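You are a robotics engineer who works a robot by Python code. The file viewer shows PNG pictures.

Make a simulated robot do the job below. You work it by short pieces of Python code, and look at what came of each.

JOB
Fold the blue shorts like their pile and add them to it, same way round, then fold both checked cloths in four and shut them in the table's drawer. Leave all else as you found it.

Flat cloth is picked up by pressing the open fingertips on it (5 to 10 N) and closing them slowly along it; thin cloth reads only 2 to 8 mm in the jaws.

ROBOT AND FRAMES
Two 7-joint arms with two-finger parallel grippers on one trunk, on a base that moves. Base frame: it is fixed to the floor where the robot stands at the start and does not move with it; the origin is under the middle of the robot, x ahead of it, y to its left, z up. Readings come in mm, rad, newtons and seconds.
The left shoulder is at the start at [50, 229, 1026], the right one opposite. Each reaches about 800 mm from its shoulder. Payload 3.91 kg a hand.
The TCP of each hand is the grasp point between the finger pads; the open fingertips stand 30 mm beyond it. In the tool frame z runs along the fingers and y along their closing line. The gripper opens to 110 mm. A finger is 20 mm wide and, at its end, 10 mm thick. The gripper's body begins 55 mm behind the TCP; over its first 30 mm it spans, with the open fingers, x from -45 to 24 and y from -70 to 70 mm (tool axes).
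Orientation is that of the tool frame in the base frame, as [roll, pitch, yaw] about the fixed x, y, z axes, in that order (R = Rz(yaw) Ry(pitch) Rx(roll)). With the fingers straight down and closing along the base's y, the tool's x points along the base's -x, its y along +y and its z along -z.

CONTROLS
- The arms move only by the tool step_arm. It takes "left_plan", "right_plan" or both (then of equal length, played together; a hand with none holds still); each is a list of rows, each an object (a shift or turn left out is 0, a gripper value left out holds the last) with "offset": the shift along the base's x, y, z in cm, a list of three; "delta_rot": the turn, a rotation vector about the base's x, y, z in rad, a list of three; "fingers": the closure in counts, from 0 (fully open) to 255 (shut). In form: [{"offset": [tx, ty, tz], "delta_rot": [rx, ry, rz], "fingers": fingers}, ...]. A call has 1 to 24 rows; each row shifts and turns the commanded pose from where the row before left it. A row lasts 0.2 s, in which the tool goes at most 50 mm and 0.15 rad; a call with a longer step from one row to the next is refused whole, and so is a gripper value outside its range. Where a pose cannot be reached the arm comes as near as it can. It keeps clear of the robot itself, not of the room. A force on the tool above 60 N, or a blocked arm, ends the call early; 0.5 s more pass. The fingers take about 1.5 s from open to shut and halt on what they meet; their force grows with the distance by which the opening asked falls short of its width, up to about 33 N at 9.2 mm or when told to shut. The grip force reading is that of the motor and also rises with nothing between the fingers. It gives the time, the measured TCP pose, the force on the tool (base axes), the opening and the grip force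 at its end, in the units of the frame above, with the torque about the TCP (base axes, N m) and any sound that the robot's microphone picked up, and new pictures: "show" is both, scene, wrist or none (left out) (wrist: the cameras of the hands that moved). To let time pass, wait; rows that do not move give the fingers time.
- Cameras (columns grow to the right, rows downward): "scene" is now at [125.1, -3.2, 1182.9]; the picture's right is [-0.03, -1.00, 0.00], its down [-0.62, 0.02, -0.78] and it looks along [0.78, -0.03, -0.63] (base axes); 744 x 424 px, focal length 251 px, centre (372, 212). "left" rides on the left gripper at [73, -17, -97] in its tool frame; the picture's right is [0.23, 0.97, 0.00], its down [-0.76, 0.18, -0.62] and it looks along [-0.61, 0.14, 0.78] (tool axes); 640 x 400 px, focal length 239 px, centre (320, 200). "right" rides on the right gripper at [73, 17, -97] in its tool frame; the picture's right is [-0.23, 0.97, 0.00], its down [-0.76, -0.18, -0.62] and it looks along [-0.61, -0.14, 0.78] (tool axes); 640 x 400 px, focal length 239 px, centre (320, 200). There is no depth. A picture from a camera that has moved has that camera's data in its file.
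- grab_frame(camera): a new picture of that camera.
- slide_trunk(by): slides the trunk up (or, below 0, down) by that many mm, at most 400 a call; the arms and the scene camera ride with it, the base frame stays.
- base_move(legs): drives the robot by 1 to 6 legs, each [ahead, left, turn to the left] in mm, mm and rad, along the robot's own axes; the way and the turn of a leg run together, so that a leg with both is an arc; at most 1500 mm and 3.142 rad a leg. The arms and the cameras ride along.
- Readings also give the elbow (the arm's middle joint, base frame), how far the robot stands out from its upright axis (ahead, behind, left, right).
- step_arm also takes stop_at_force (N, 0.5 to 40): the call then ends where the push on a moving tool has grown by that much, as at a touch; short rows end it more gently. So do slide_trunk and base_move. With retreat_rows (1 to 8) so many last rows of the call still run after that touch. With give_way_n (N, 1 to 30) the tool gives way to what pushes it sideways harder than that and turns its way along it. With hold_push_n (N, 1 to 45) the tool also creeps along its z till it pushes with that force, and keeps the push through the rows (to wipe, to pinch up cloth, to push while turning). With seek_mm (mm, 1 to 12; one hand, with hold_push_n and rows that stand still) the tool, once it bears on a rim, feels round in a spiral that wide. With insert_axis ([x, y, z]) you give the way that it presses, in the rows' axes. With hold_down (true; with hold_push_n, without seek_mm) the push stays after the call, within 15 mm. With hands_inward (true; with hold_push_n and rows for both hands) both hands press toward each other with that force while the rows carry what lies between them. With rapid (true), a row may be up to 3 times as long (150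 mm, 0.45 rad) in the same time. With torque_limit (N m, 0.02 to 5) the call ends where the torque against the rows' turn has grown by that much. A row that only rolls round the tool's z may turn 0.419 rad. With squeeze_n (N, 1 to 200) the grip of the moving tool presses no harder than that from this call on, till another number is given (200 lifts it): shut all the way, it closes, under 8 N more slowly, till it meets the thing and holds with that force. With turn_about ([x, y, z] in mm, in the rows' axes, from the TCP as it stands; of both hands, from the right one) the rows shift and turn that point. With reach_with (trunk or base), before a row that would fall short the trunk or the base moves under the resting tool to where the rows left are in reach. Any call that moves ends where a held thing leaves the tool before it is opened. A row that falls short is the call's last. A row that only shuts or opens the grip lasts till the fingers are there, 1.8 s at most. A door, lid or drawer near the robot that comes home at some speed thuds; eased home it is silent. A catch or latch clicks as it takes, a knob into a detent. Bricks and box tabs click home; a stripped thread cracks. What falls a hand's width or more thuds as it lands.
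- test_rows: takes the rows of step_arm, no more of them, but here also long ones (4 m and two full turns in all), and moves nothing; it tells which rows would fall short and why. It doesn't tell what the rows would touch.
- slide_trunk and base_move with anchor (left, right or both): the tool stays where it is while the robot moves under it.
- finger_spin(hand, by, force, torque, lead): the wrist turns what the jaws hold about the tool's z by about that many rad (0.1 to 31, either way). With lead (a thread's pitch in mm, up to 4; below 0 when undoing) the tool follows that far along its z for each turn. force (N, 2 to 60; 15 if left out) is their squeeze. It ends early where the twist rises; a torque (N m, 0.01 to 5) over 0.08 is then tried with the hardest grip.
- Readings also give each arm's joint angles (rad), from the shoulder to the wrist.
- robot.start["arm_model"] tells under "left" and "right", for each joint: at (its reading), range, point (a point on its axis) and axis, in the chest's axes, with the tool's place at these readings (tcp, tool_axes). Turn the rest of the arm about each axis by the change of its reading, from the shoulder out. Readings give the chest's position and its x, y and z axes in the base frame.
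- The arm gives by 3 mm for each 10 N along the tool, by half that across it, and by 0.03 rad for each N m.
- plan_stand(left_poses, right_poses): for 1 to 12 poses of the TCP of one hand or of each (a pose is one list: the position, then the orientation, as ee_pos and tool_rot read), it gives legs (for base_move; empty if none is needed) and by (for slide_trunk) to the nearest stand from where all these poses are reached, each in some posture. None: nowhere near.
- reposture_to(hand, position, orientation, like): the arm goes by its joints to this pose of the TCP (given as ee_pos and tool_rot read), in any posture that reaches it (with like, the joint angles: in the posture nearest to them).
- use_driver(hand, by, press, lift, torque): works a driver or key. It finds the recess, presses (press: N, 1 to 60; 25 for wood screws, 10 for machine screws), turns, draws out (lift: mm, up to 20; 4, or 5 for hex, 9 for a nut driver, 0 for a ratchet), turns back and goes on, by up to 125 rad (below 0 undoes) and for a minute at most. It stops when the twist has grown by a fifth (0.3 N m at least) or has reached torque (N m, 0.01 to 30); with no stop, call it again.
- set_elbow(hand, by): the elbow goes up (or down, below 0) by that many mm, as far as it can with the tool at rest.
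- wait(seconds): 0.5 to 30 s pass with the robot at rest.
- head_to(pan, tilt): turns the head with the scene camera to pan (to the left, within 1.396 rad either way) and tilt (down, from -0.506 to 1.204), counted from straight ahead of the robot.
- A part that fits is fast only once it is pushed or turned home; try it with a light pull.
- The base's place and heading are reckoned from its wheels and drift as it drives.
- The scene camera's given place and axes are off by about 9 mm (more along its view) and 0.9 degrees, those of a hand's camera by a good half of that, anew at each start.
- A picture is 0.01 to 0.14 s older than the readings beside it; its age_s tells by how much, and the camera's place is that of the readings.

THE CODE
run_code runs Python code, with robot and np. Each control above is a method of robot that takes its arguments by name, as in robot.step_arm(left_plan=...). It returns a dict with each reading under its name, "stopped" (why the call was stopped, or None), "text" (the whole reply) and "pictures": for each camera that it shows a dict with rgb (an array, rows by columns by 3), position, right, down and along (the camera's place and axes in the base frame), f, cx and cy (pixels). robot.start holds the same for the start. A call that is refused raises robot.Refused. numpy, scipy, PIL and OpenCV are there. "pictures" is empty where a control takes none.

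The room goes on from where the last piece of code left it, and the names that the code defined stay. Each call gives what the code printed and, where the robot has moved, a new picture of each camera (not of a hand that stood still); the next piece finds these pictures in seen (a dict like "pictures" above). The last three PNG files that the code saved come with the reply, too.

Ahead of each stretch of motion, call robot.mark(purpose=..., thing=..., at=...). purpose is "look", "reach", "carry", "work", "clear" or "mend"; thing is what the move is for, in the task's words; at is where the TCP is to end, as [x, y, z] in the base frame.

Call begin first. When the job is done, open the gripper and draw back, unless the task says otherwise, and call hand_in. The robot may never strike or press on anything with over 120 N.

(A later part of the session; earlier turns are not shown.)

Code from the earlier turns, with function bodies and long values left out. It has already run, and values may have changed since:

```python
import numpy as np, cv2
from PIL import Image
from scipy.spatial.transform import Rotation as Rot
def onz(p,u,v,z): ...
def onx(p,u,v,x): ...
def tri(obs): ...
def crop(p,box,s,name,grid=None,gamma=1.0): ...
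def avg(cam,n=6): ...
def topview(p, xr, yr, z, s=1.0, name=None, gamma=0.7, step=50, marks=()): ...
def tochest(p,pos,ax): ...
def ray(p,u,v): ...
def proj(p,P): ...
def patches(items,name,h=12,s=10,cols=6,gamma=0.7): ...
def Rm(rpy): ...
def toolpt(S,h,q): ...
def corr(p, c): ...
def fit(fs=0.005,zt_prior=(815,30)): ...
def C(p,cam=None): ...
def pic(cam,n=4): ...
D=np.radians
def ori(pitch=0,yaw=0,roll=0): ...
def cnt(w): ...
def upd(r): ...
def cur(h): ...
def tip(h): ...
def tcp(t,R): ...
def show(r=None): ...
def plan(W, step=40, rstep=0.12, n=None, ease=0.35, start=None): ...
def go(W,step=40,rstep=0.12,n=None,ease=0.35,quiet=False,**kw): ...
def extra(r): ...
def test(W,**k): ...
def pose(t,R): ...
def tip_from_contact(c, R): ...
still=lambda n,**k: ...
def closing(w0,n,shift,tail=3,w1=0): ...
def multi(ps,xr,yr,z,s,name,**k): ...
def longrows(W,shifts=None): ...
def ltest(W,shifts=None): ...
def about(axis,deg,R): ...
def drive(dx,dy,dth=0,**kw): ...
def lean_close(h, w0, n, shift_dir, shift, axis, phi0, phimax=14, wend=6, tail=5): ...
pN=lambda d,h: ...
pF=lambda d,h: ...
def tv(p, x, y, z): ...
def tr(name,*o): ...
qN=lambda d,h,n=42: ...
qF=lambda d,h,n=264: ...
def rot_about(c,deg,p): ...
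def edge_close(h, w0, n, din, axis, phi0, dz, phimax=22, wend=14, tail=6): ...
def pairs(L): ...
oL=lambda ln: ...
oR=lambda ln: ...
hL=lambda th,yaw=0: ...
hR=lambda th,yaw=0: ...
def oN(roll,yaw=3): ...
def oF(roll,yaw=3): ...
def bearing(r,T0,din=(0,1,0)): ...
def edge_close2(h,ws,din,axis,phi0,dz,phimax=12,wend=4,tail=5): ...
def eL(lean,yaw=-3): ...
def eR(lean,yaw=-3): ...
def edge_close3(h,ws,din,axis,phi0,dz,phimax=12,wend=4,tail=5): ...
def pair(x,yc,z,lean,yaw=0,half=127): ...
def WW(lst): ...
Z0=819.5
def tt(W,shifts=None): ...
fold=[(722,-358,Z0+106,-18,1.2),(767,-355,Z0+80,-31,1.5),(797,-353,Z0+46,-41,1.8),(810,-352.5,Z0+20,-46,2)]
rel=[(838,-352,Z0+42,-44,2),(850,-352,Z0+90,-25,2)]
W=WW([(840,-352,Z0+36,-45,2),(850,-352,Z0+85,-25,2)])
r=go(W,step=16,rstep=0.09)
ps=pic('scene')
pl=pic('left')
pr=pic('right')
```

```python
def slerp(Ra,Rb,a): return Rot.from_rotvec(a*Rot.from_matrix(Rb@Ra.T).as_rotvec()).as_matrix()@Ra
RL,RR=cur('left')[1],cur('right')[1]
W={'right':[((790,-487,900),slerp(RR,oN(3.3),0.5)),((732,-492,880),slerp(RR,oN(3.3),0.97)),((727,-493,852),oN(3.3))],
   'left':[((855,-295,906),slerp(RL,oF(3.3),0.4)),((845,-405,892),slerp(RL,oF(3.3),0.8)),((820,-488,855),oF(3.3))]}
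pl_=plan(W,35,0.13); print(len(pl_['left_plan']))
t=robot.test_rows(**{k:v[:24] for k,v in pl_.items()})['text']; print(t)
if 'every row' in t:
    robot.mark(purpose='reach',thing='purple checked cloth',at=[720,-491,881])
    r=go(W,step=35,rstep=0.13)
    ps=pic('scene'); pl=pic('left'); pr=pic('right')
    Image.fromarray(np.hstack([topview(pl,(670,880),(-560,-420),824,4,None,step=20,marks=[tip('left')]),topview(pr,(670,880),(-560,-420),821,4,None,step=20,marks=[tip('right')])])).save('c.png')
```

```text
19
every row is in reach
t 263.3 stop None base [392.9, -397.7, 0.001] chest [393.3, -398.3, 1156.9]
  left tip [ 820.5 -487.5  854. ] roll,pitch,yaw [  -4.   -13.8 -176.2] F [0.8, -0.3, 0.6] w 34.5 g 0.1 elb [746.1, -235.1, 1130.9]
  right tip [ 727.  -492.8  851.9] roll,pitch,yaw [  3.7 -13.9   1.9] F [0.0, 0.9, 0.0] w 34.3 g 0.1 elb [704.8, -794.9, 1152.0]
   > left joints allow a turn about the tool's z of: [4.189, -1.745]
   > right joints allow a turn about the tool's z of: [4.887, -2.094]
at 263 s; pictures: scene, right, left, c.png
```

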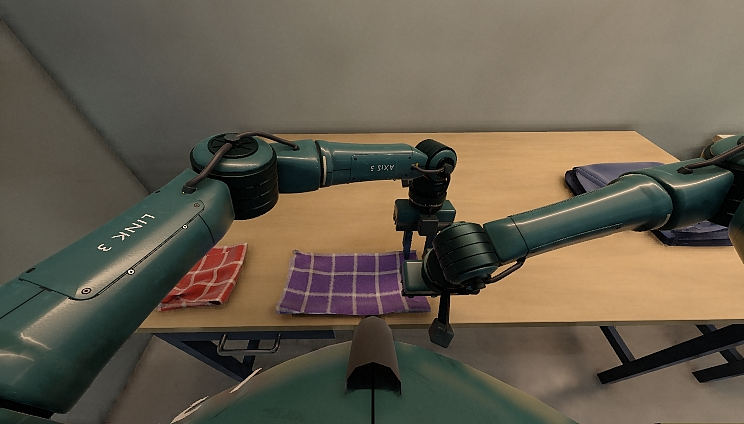

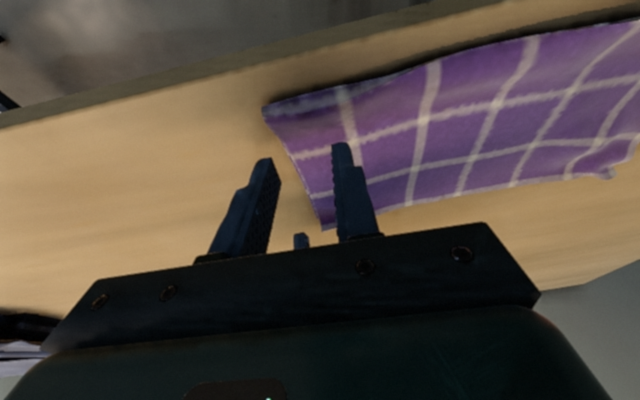

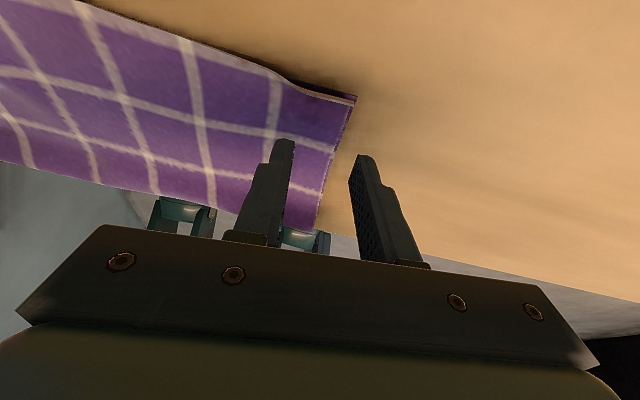

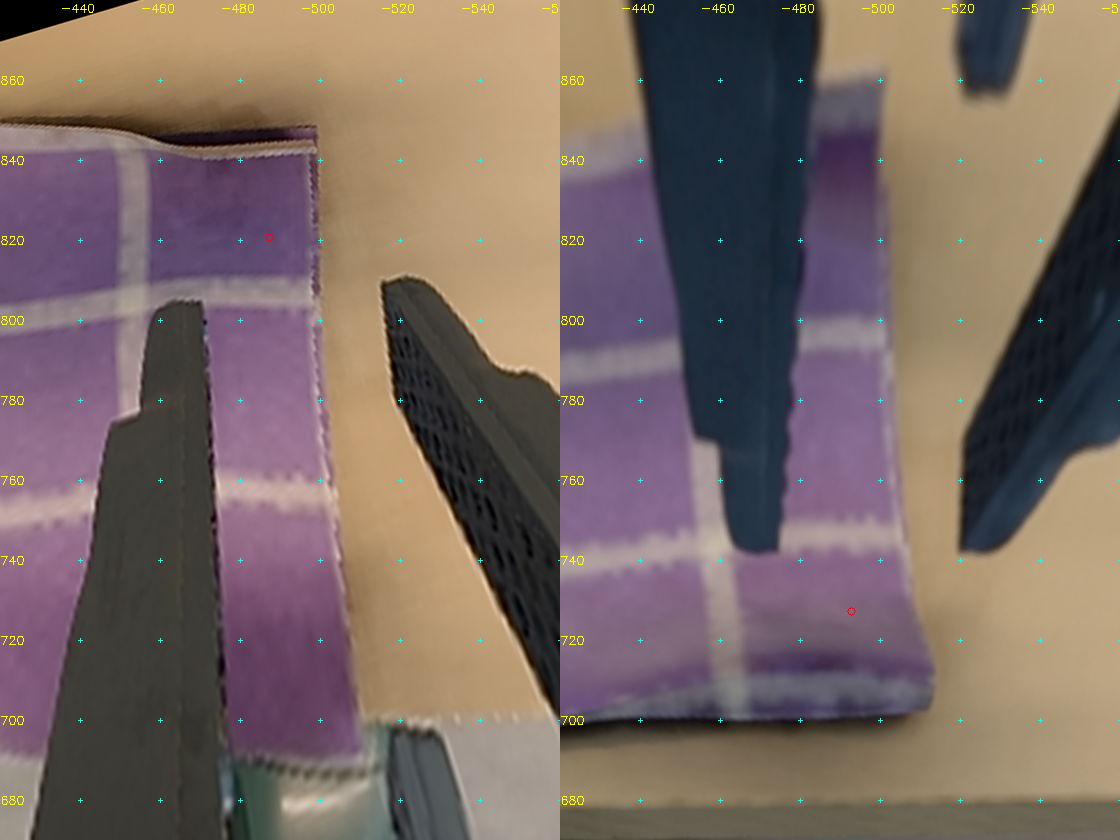

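```python
robot.mark(purpose='reach',thing='purple checked cloth',at=[720,-497,853])
r=go({'left':[((822,-485.5,829.5),oF(3.3))],'right':[((727,-495,827),oN(3.3))]},step=12)
T0={h:(np.array(r[h+'_ft_torque']),np.array(r[h+'_contact_force'])) for h in('left','right')}
r=upd(robot.step_arm(left_plan=still(7),right_plan=still(7),hold_push_n=8,insert_axis=[0,0,-1])); show(); extra(r); bearing(r,T0)
pl=pic('left'); pr=pic('right')
Image.fromarray(np.hstack([topview(pl,(670,880),(-560,-420),824,4,None,step=20,marks=[tip('left')]),topview(pr,(670,880),(-560,-420),821,4,None,step=20,marks=[tip('right')])])).save('c.png')
```

```text
t 264.2 stop None base [392.9, -397.7, 0.001] chest [393.3, -398.3, 1156.9]
  left tip [ 822.3 -485.1  829.5] roll,pitch,yaw [  -2.9  -14.  -176.5] F [0.1, -0.7, 0.3] w 34.5 g 0.1 elb [745.2, -233.2, 1117.2]
  right tip [ 726.3 -495.   826.7] roll,pitch,yaw [  3.2 -13.8   2.1] F [-0.1, 1.1, 0.5] w 34.3 g 0.1 elb [705.9, -792.0, 1137.1]
   > left joints allow a turn about the tool's z of: [4.189, -1.92]
   > right joints allow a turn about the tool's z of: [5.236, -2.094]
t 265.8 stop None base [392.9, -397.7, 0.001] chest [392.6, -398.4, 1157.0]
  left tip [ 822.  -485.4  824.3] roll,pitch,yaw [  -3.2  -13.8 -176.5] F [0.6, 0.8, 7.8] w 34.7 g 0.9 elb [743.9, -235.9, 1114.1]
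  right tip [ 726.8 -495.1  822.8] roll,pitch,yaw [  3.1 -14.2   2.2] F [-0.1, -1.3, 7.4] w 34.3 g 0.5 elb [705.9, -791.1, 1134.0]
   > left joints allow a turn about the tool's z of: [4.189, -1.92]
   > right joints allow a turn about the tool's z of: [5.236, -2.094]
left centre of push from tip centre x,y: 7 4 [0.5 1.5 7.5]
right centre of push from tip centre x,y: -13 10 [ 0.  -2.4  6.9]
at 266 s; pictures: scene, right, left, c.png
```

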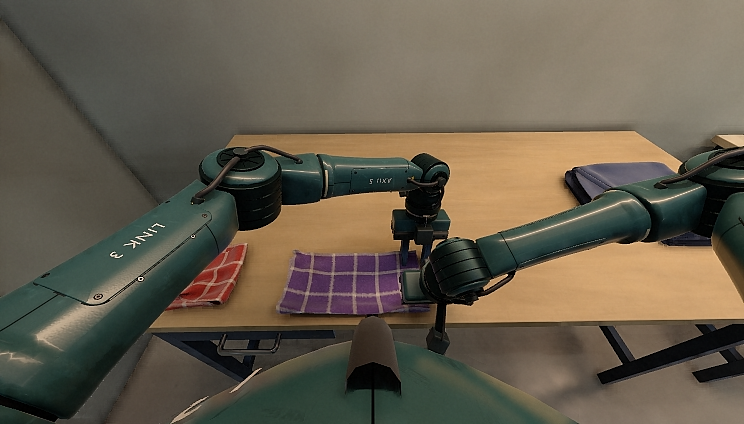

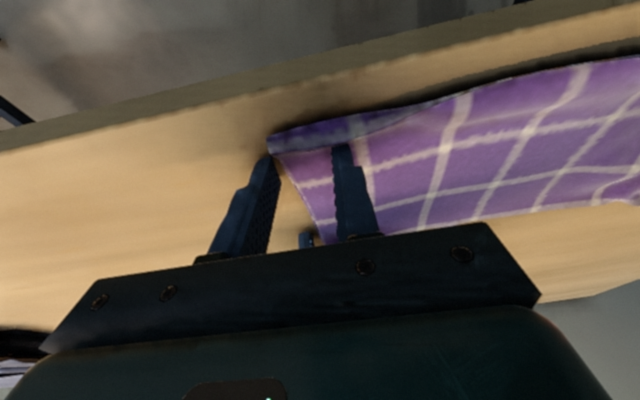

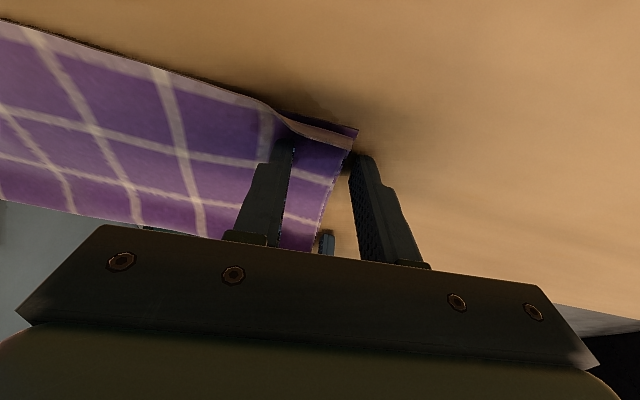

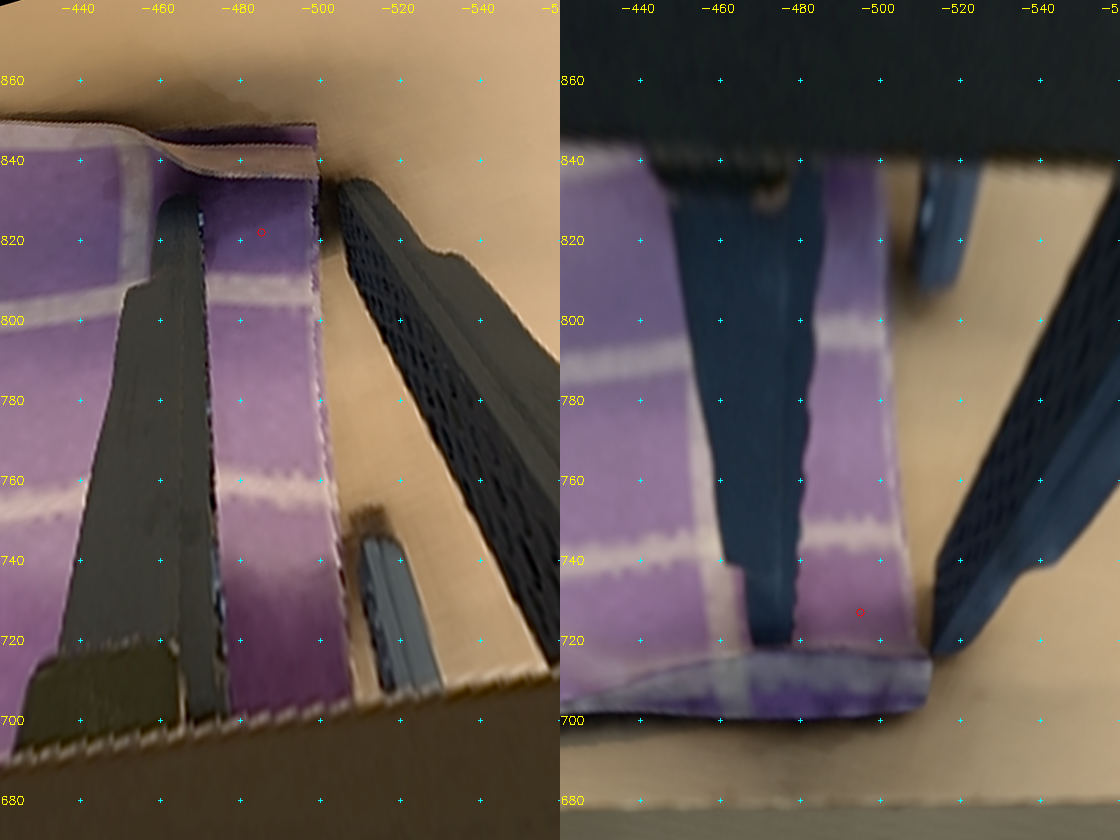

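```python
ax=[np.cos(D(3)),np.sin(D(3)),0]; din=[-np.sin(D(3)),np.cos(D(3)),0]
ws=[31,27,23,19,15,11]
a=edge_close2('left',ws,din,ax,3.2,2.6); b=edge_close2('right',ws,din,ax,3.2,3.4)
robot.mark(purpose='reach',thing='purple checked cloth',at=[720,-486,853])
r=upd(robot.step_arm(left_plan=a,right_plan=b)); show(); extra(r)
pl=pic('left'); pr=pic('right')
crop(pl,(230,70,410,230),5,'a.png',gamma=0.6); crop(pr,(220,70,400,230),5,'b.png',gamma=0.6)
```

```text
t 268.3 stop None base [392.9, -397.7, 0.001] chest [392.3, -398.9, 1156.9]
  left tip [ 820.2 -473.8  825.2] roll,pitch,yaw [  -8.3  -14.  -174.9] F [-0.4, -2.2, 6.6] w 3.7 g 6.3 elb [741.8, -242.9, 1116.0]
  right tip [ 726.6 -485.4  824. ] roll,pitch,yaw [ 10.5 -14.6   0.4] F [0.7, -8.9, 11.0] w 6.2 g 11.3 elb [693.0, -809.8, 1126.8]
   > left joints allow a turn about the tool's z of: [4.189, -1.745]
   > right joints allow a turn about the tool's z of: [5.411, -2.094]
at 268 s; pictures: scene, right, left, a.png, b.png
```

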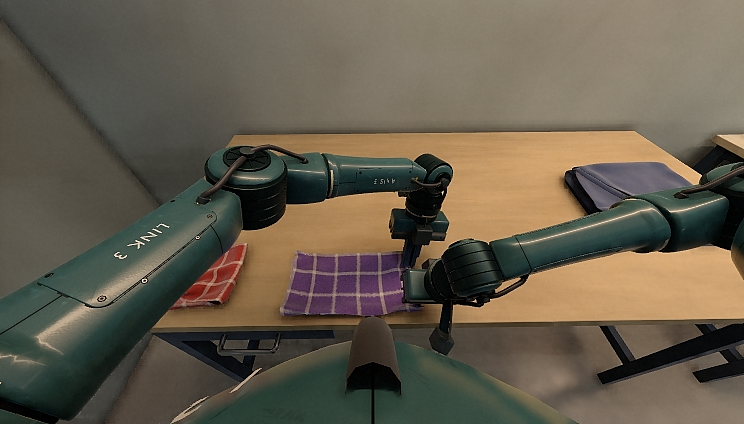

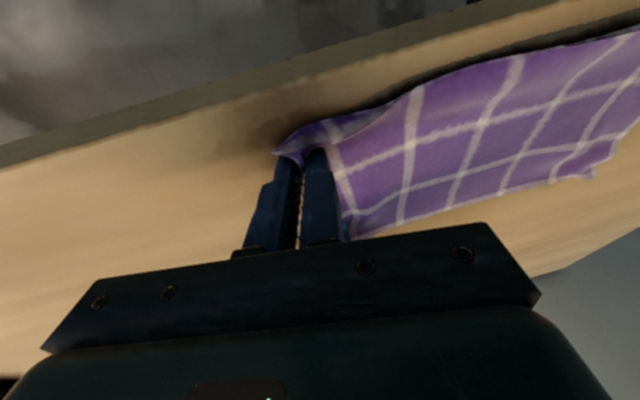

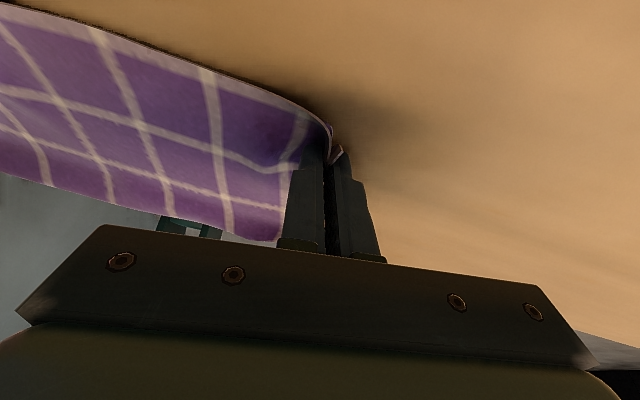

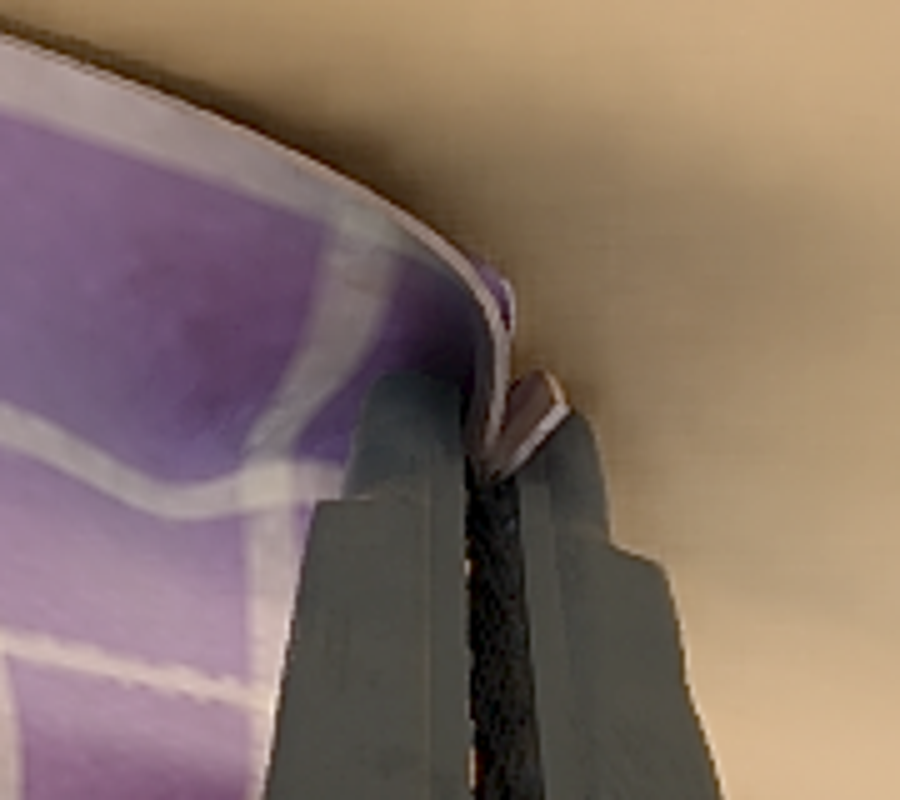

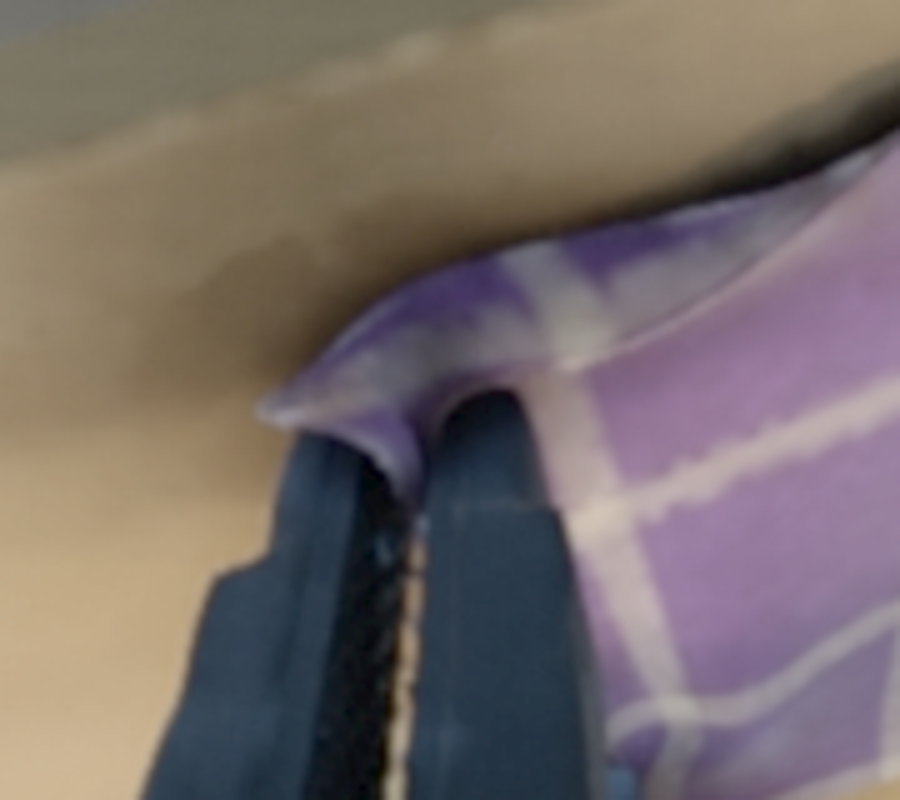

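```python
tl,tr=tip('left'),tip('right')
W={'left':[((819.5,-462,865),oF(-2)),((818.5,-434,899),oF(-15))],'right':[((726.3,-471,862),oN(-2)),((725.5,-443,896),oN(-15))]}
if ltest(W):
    robot.mark(purpose='work',thing='purple checked cloth',at=[718,-436,924])
    r=go(W,step=16,rstep=0.08)
    ps=pic('scene'); pl=pic('left'); pr=pic('right')
    crop(pl,(60,20,460,260),2.6,'a.png',gamma=0.6); crop(pr,(200,20,600,260),2.6,'b.png',gamma=0.6)
    topview(ps,(650,1000),(-600,-130),820,2.2,'c.png',marks=[tip('left'),tip('right')])
```

```text
every row is in reach
t 270.2 stop None base [392.9, -397.7, 0.001] chest [393.3, -398.5, 1157.1]
  left tip [ 818.7 -432.2  896.3] roll,pitch,yaw [ 15.2 -13.4 179.1] F [-1.8, -0.5, 0.8] w 3.5 g 5.5 elb [746.1, -102.9, 1137.0]
  right tip [ 725.1 -439.3  891.9] roll,pitch,yaw [-14.4 -13.    6.2] F [2.9, 1.1, 0.1] w 4.6 g 33.1 elb [750.0, -669.0, 1179.0]
   > left joints allow a turn about the tool's z of: [4.189, -1.92]
   > right joints allow a turn about the tool's z of: [4.363, -1.745]
at 270 s; pictures: scene, right, left, a.png, b.png, c.png
```

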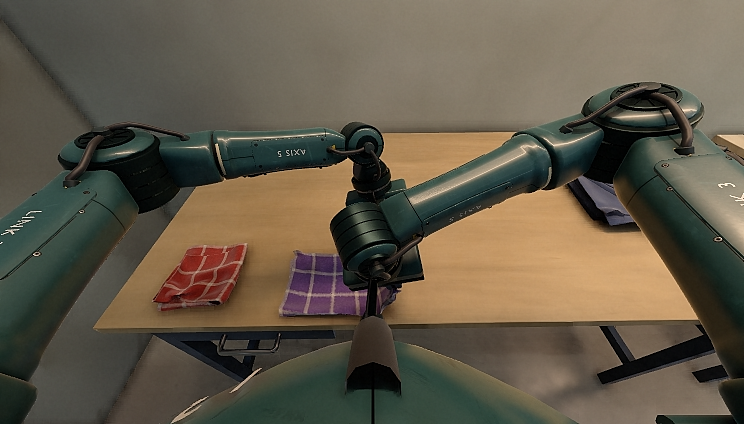

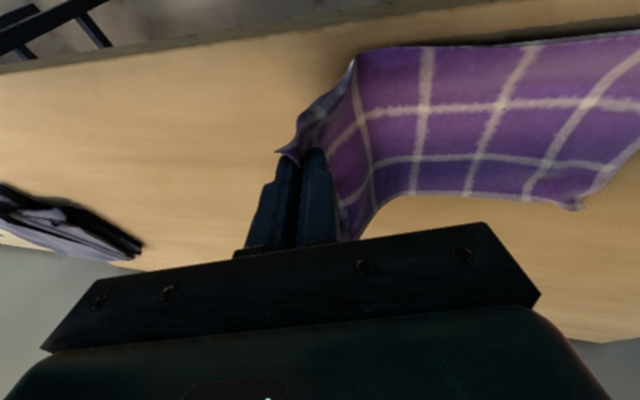

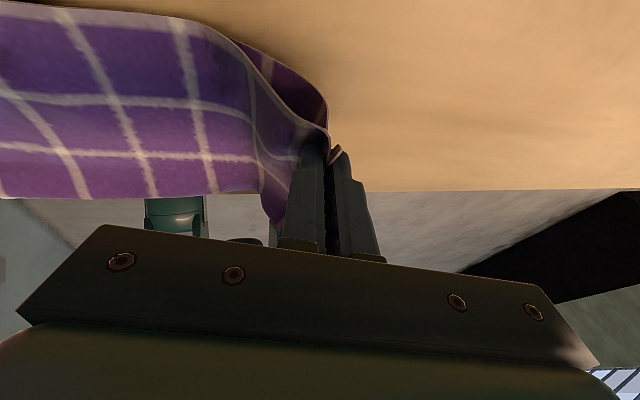

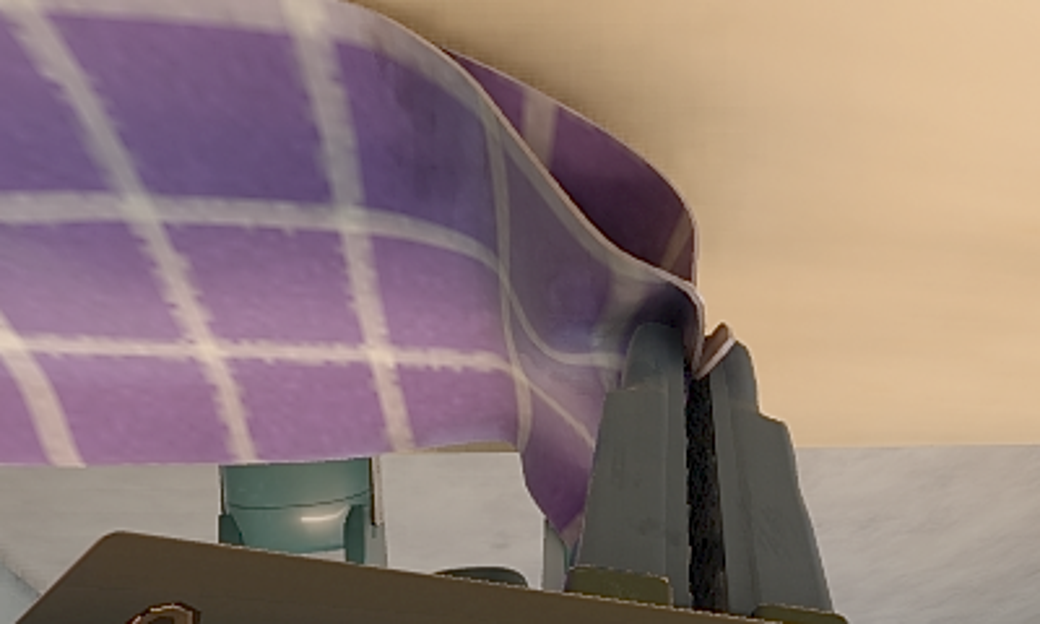

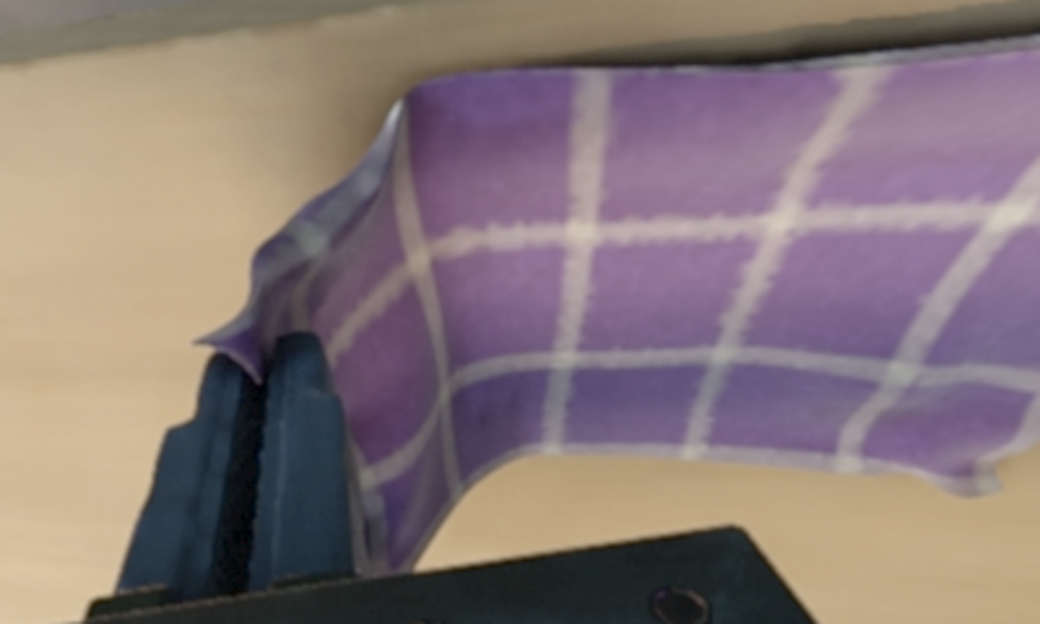

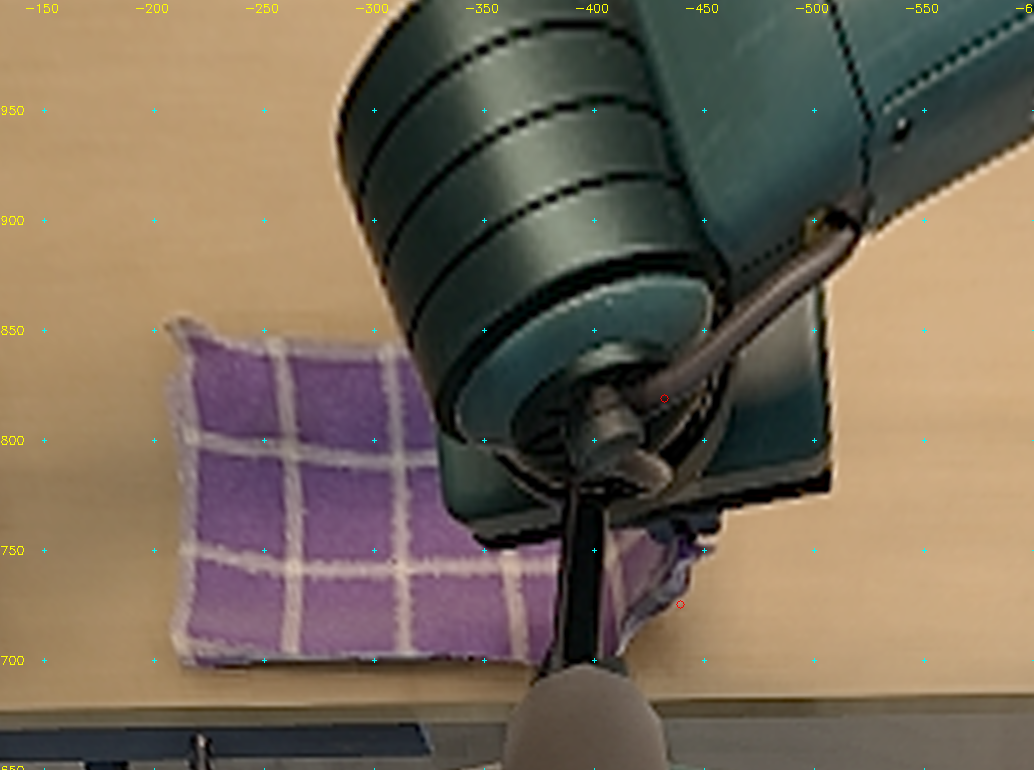

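```python
print(np.linalg.norm(tip('left')-tip('right')))
Image.fromarray(np.hstack([topview(pl,(670,880),(-330,-190),824,4,None,step=20),topview(pr,(670,880),(-330,-190),821,4,None,step=20)])).save('c.png')
def f2(y,h,roll,xn=727,sp=90): return ((xn+sp,y+2,821+h),oF(roll,1)),((xn,y-2,818+h),oN(roll,1))
def W2(l):
    q=[f2(*a) for a in l]; return {'left':[a[0] for a in q],'right':[a[1] for a in q]}
pth=[(-350,88,-24),(-290,74,-32),(-252,46,-42),(-235,21,-47),(-205,36,-45),(-195,85,-30)]
for dy in (0,80,145): print(dy,tt(W2(pth),[(0,dy)]*6))
```

```text
93.93097714593507
0 right hand would fall short: row 2, 3, 4, 5, 6 (row 2: joint 2, 6 at its end (1 is at the shoulder); short by 9.0 mm and 0.017 rad; no clear posture reaches the last pose from here; it does with the base 0.0 mm ahead and 100.0 to 
80 right hand would fall short: row 3, 4, 5, 6 (row 3: joint 2, 6 at its end (1 is at the shoulder); short by 8.0 mm and 0.035 rad; no clear posture reaches the last pose from here; it does with the base 71.0 mm ahead and 71.0 to the
145 right hand would fall short: row 5 (row 5: joint 2, 6 at its end (1 is at the shoulder); short by 12.0 mm and 0.0 rad; another posture of the arm reaches the last pose; with reach_with the robot looks for a place from which the ro
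at 270 s; pictures: scene, c.png
```

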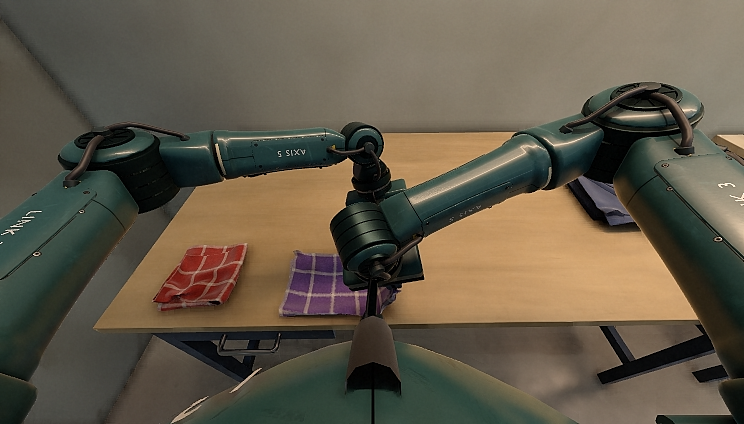

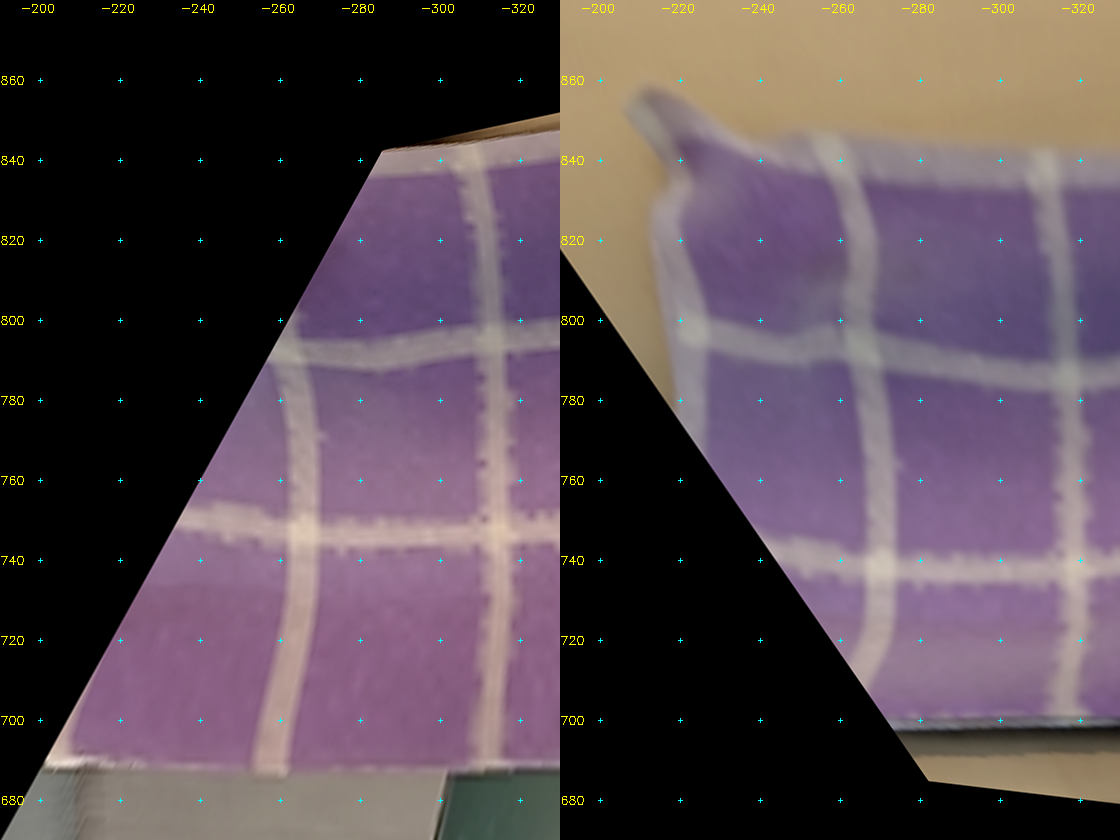

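```python
print(tt(W2(pth[2:]),[(0,160)]*4))
robot.mark(purpose='work',thing='purple checked cloth',at=[718,-272,920])
r=drive(0,160)
ps=pic('scene'); pl=pic('left'); pr=pic('right')
Image.fromarray(np.hstack([topview(pl,(670,880),(-330,-190),824,4,None,step=20,marks=[tip('left')]),topview(pr,(670,880),(-330,-190),821,4,None,step=20,marks=[tip('right')])])).save('c.png')
```

```text
every row is in reach
t 272.3 stop None base [391.0, -241.8, -0.008] chest [393.6, -240.5, 1156.9]
  left tip [ 819.  -275.7  895.5] roll,pitch,yaw [ 15.1 -13.5 178.9] F [-2.0, -0.3, 0.6] w 3.5 g 6.2 elb [748.0, 54.1, 1137.0]
  right tip [ 725.4 -282.5  891.1] roll,pitch,yaw [-14.4 -13.1   6. ] F [3.0, 0.8, 0.2] w 4.6 g 32.8 elb [750.0, -512.0, 1179.1]
at 273 s; pictures: scene, right, left, c.png
```

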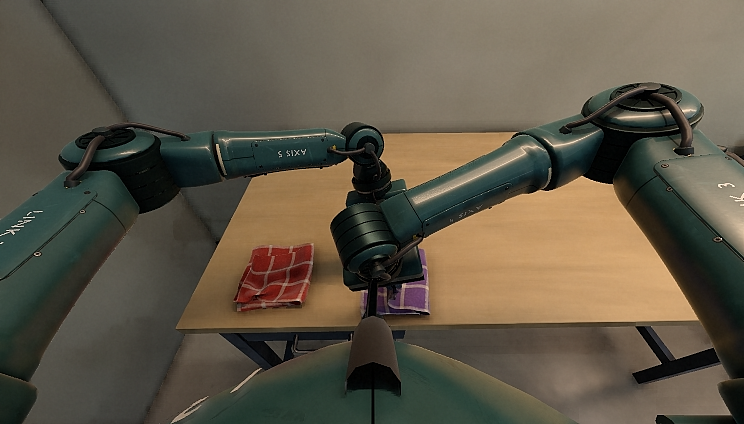

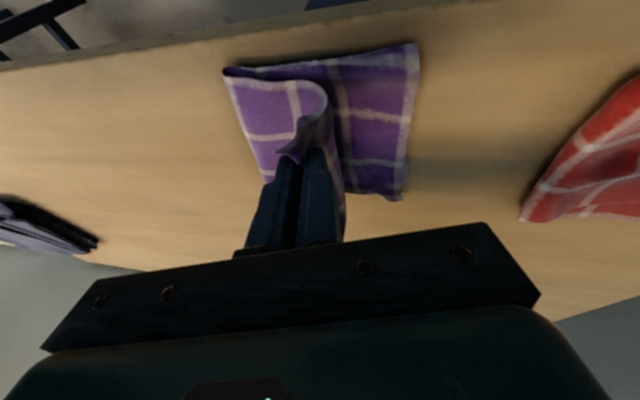

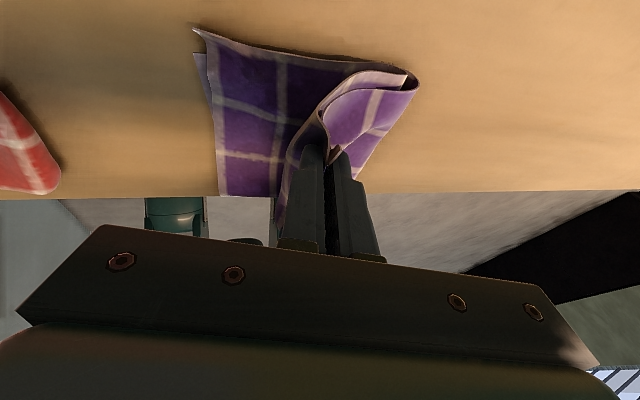

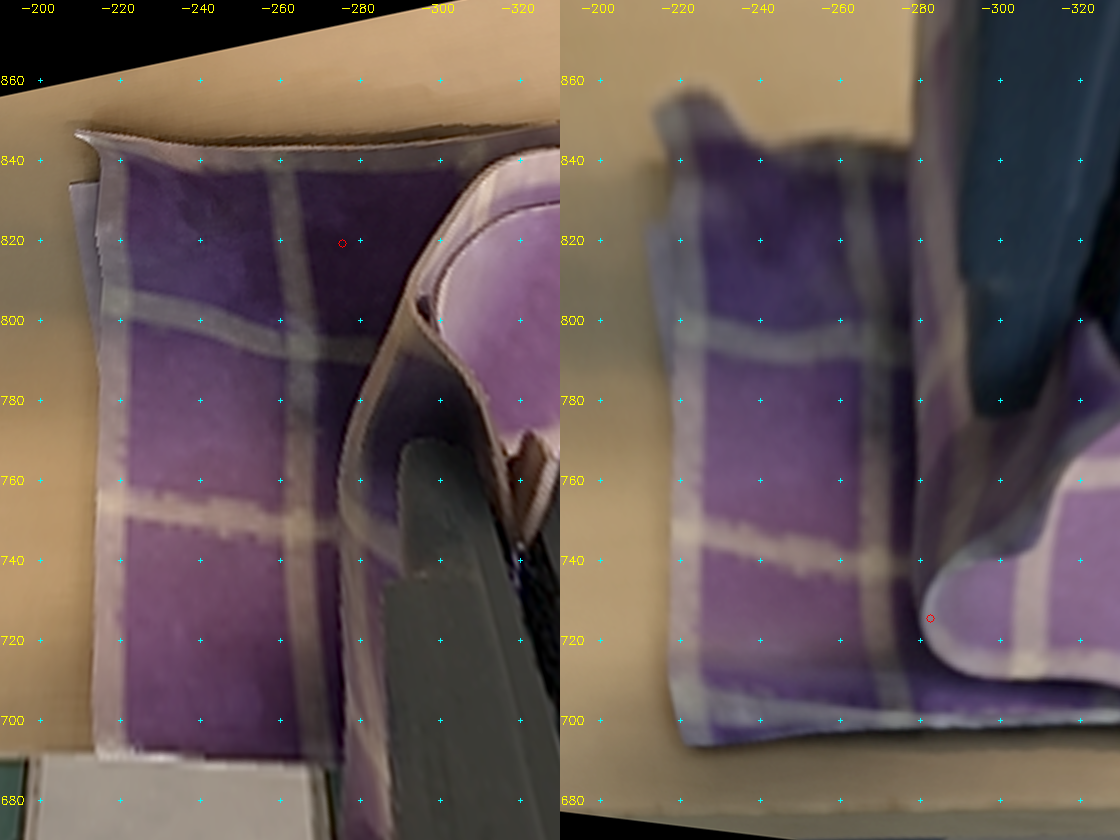

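```python
pth=[(-254,48,-36,725,91),(-238,21,-47,725,91)]
if ltest(W2(pth+[(-207,36,-45),(-195,85,-30)])):
    robot.mark(purpose='work',thing='purple checked cloth',at=[718,-219,859])
    r=go(W2(pth),step=14,rstep=0.08)
    ps=pic('scene'); pl=pic('left'); pr=pic('right')
    crop(pl,(160,20,480,240),3.2,'a.png',gamma=0.6); crop(pr,(140,20,460,240),3.2,'b.png',gamma=0.6)
    topview(ps,(650,1000),(-480,-130),824,2.6,'c.png',marks=[tip('left'),tip('right')])
```

```text
every row is in reach
t 274.9 stop None base [391.0, -241.4, -0.008] chest [393.4, -240.0, 1155.6]
  left tip [ 815.5 -235.4  841.8] roll,pitch,yaw [ 47.8  -9.4 170.5] F [-1.1, -0.4, 1.8] w 3.2 g 5.0 elb [682.9, 153.0, 1042.8]
  right tip [ 725.2 -239.5  839.1] roll,pitch,yaw [-48.   -9.5  11.5] F [2.3, 0.1, 0.7] w 4.6 g 33.1 elb [723.0, -336.1, 1140.1]
   > left joints allow a turn about the tool's z of: [3.491, -3.316]
   > right joints allow a turn about the tool's z of: [4.363, -1.571]
at 275 s; pictures: scene, right, left, a.png, b.png, c.png
```

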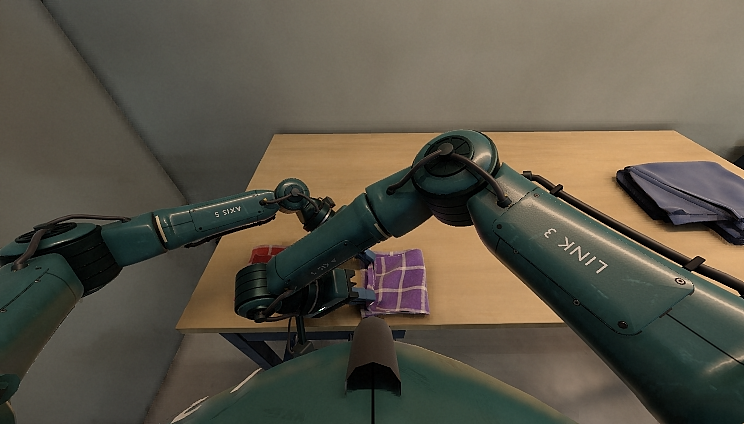

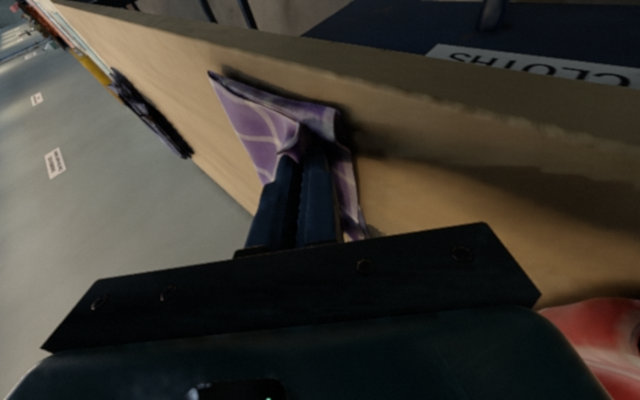

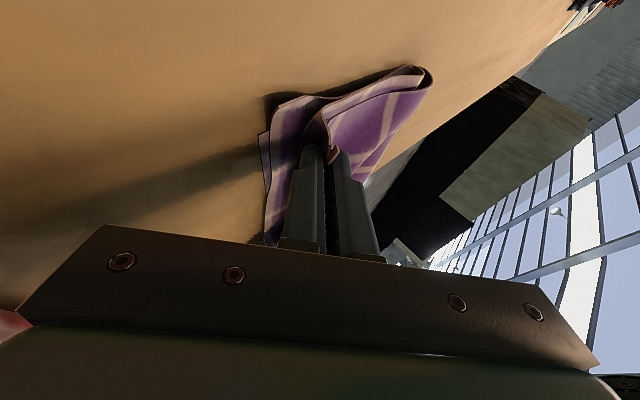

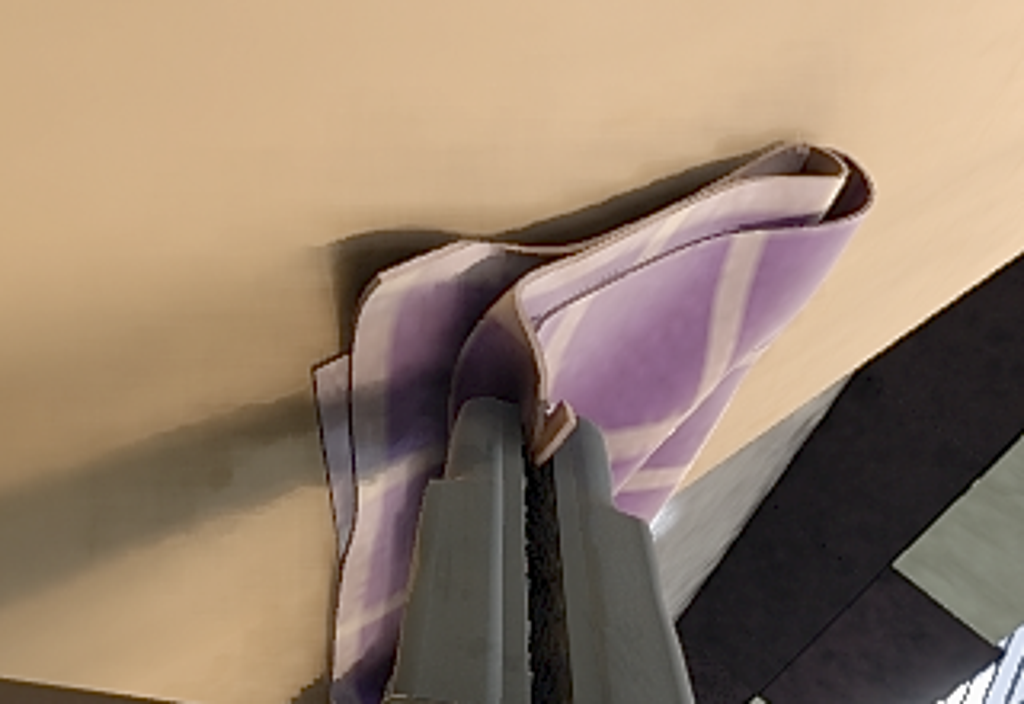

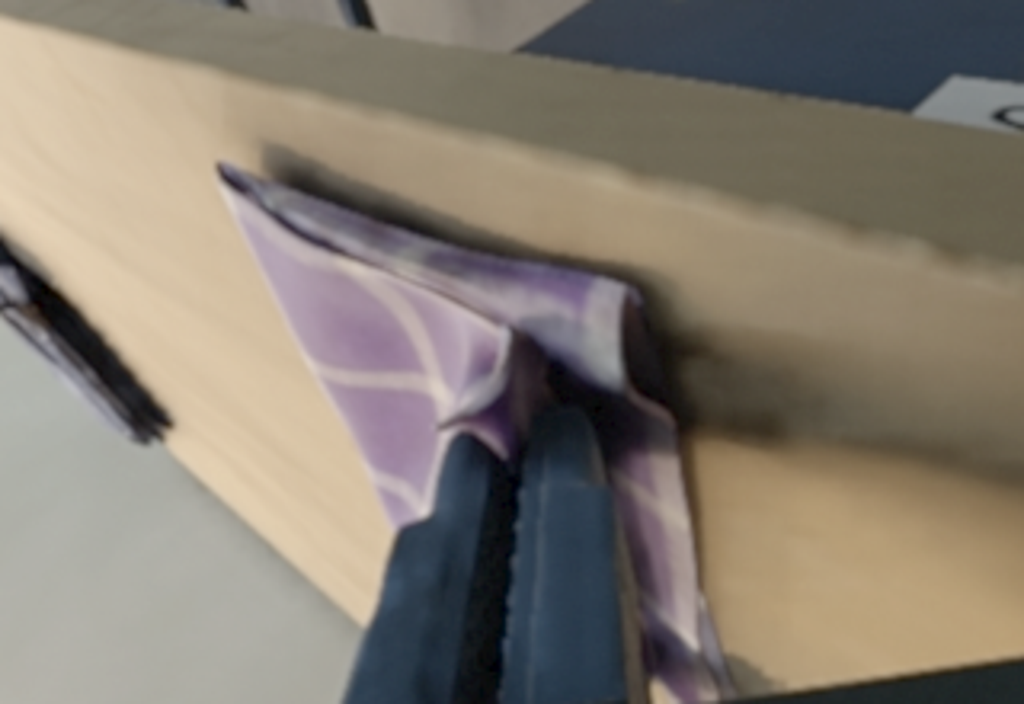

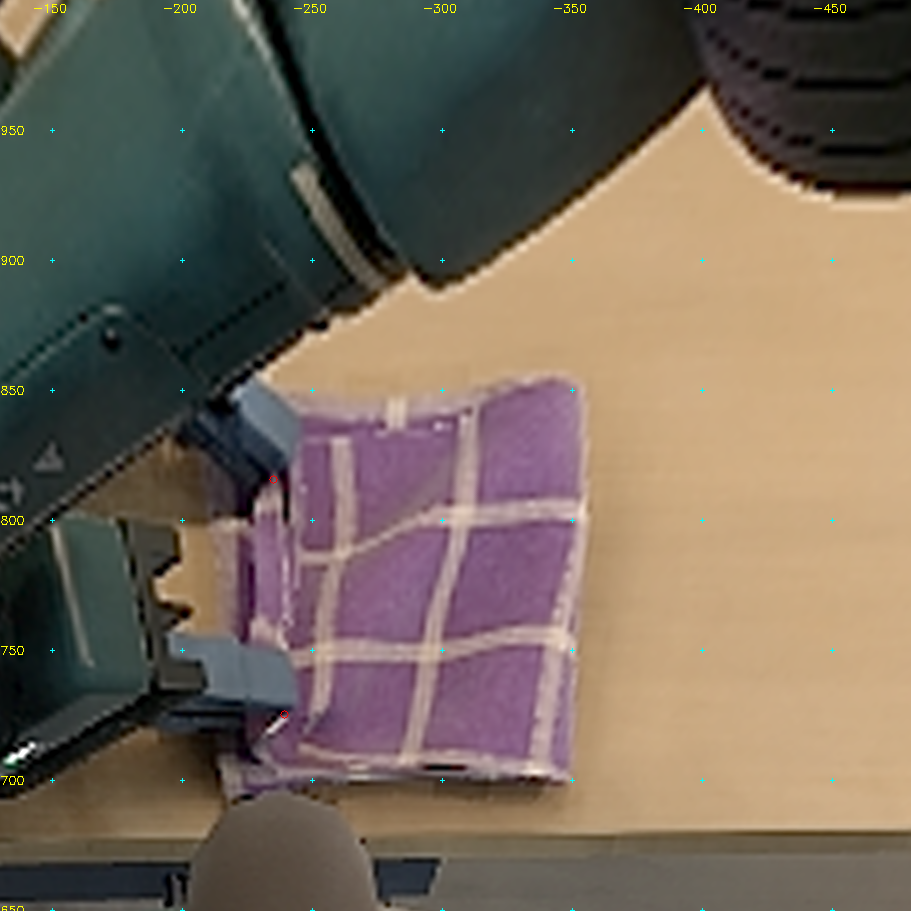

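```python
robot.mark(purpose='clear',thing='purple checked cloth',at=[718,-185,935])
rows=[dict(offset=[0,0.0,0.25],fingers=cnt(26))]+still(2)
r=upd(robot.step_arm(left_plan=rows,right_plan=rows))
print(r['left_width'],r['right_width'],r['left_contact_force'],r['right_contact_force'])
W=W2([(-208,38,-46,725,91),(-197,92,-28,722,100)])
for h in W: W[h]=[w+(34,) for w in W[h]]
r=go(W,step=16,rstep=0.09)
ps=pic('scene'); pl=pic('left'); pr=pic('right')
crop(pl,(260,0,580,220),3.2,'a.png',gamma=0.6); crop(pr,(60,0,380,220),3.2,'b.png',gamma=0.6)
topview(ps,(650,1000),(-480,-130),824,2.6,'c.png',marks=[tip('left'),tip('right')])
```

```text
26.2 25.5 [0.3, -0.2, 1.1] [-0.1, 0.8, 0.7]
t 277.4 stop None base [391.0, -241.4, -0.008] chest [393.7, -239.4, 1156.5]
  left tip [ 821.2 -194.7  913. ] roll,pitch,yaw [ 28.9 -12.3 174.6] F [-0.1, -0.6, 0.5] w 33.8 g 0.0 elb [704.0, 156.0, 1117.9]
  right tip [ 722.1 -199.3  910.3] roll,pitch,yaw [-28.8 -12.1   7.5] F [0.4, 0.6, 0.2] w 33.8 g 0.0 elb [739.0, -379.1, 1186.1]
   > left joints allow a turn about the tool's z of: [3.84, -2.618]
   > right joints allow a turn about the tool's z of: [4.363, -1.571]
at 277 s; pictures: scene, right, left, a.png, b.png, c.png
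```

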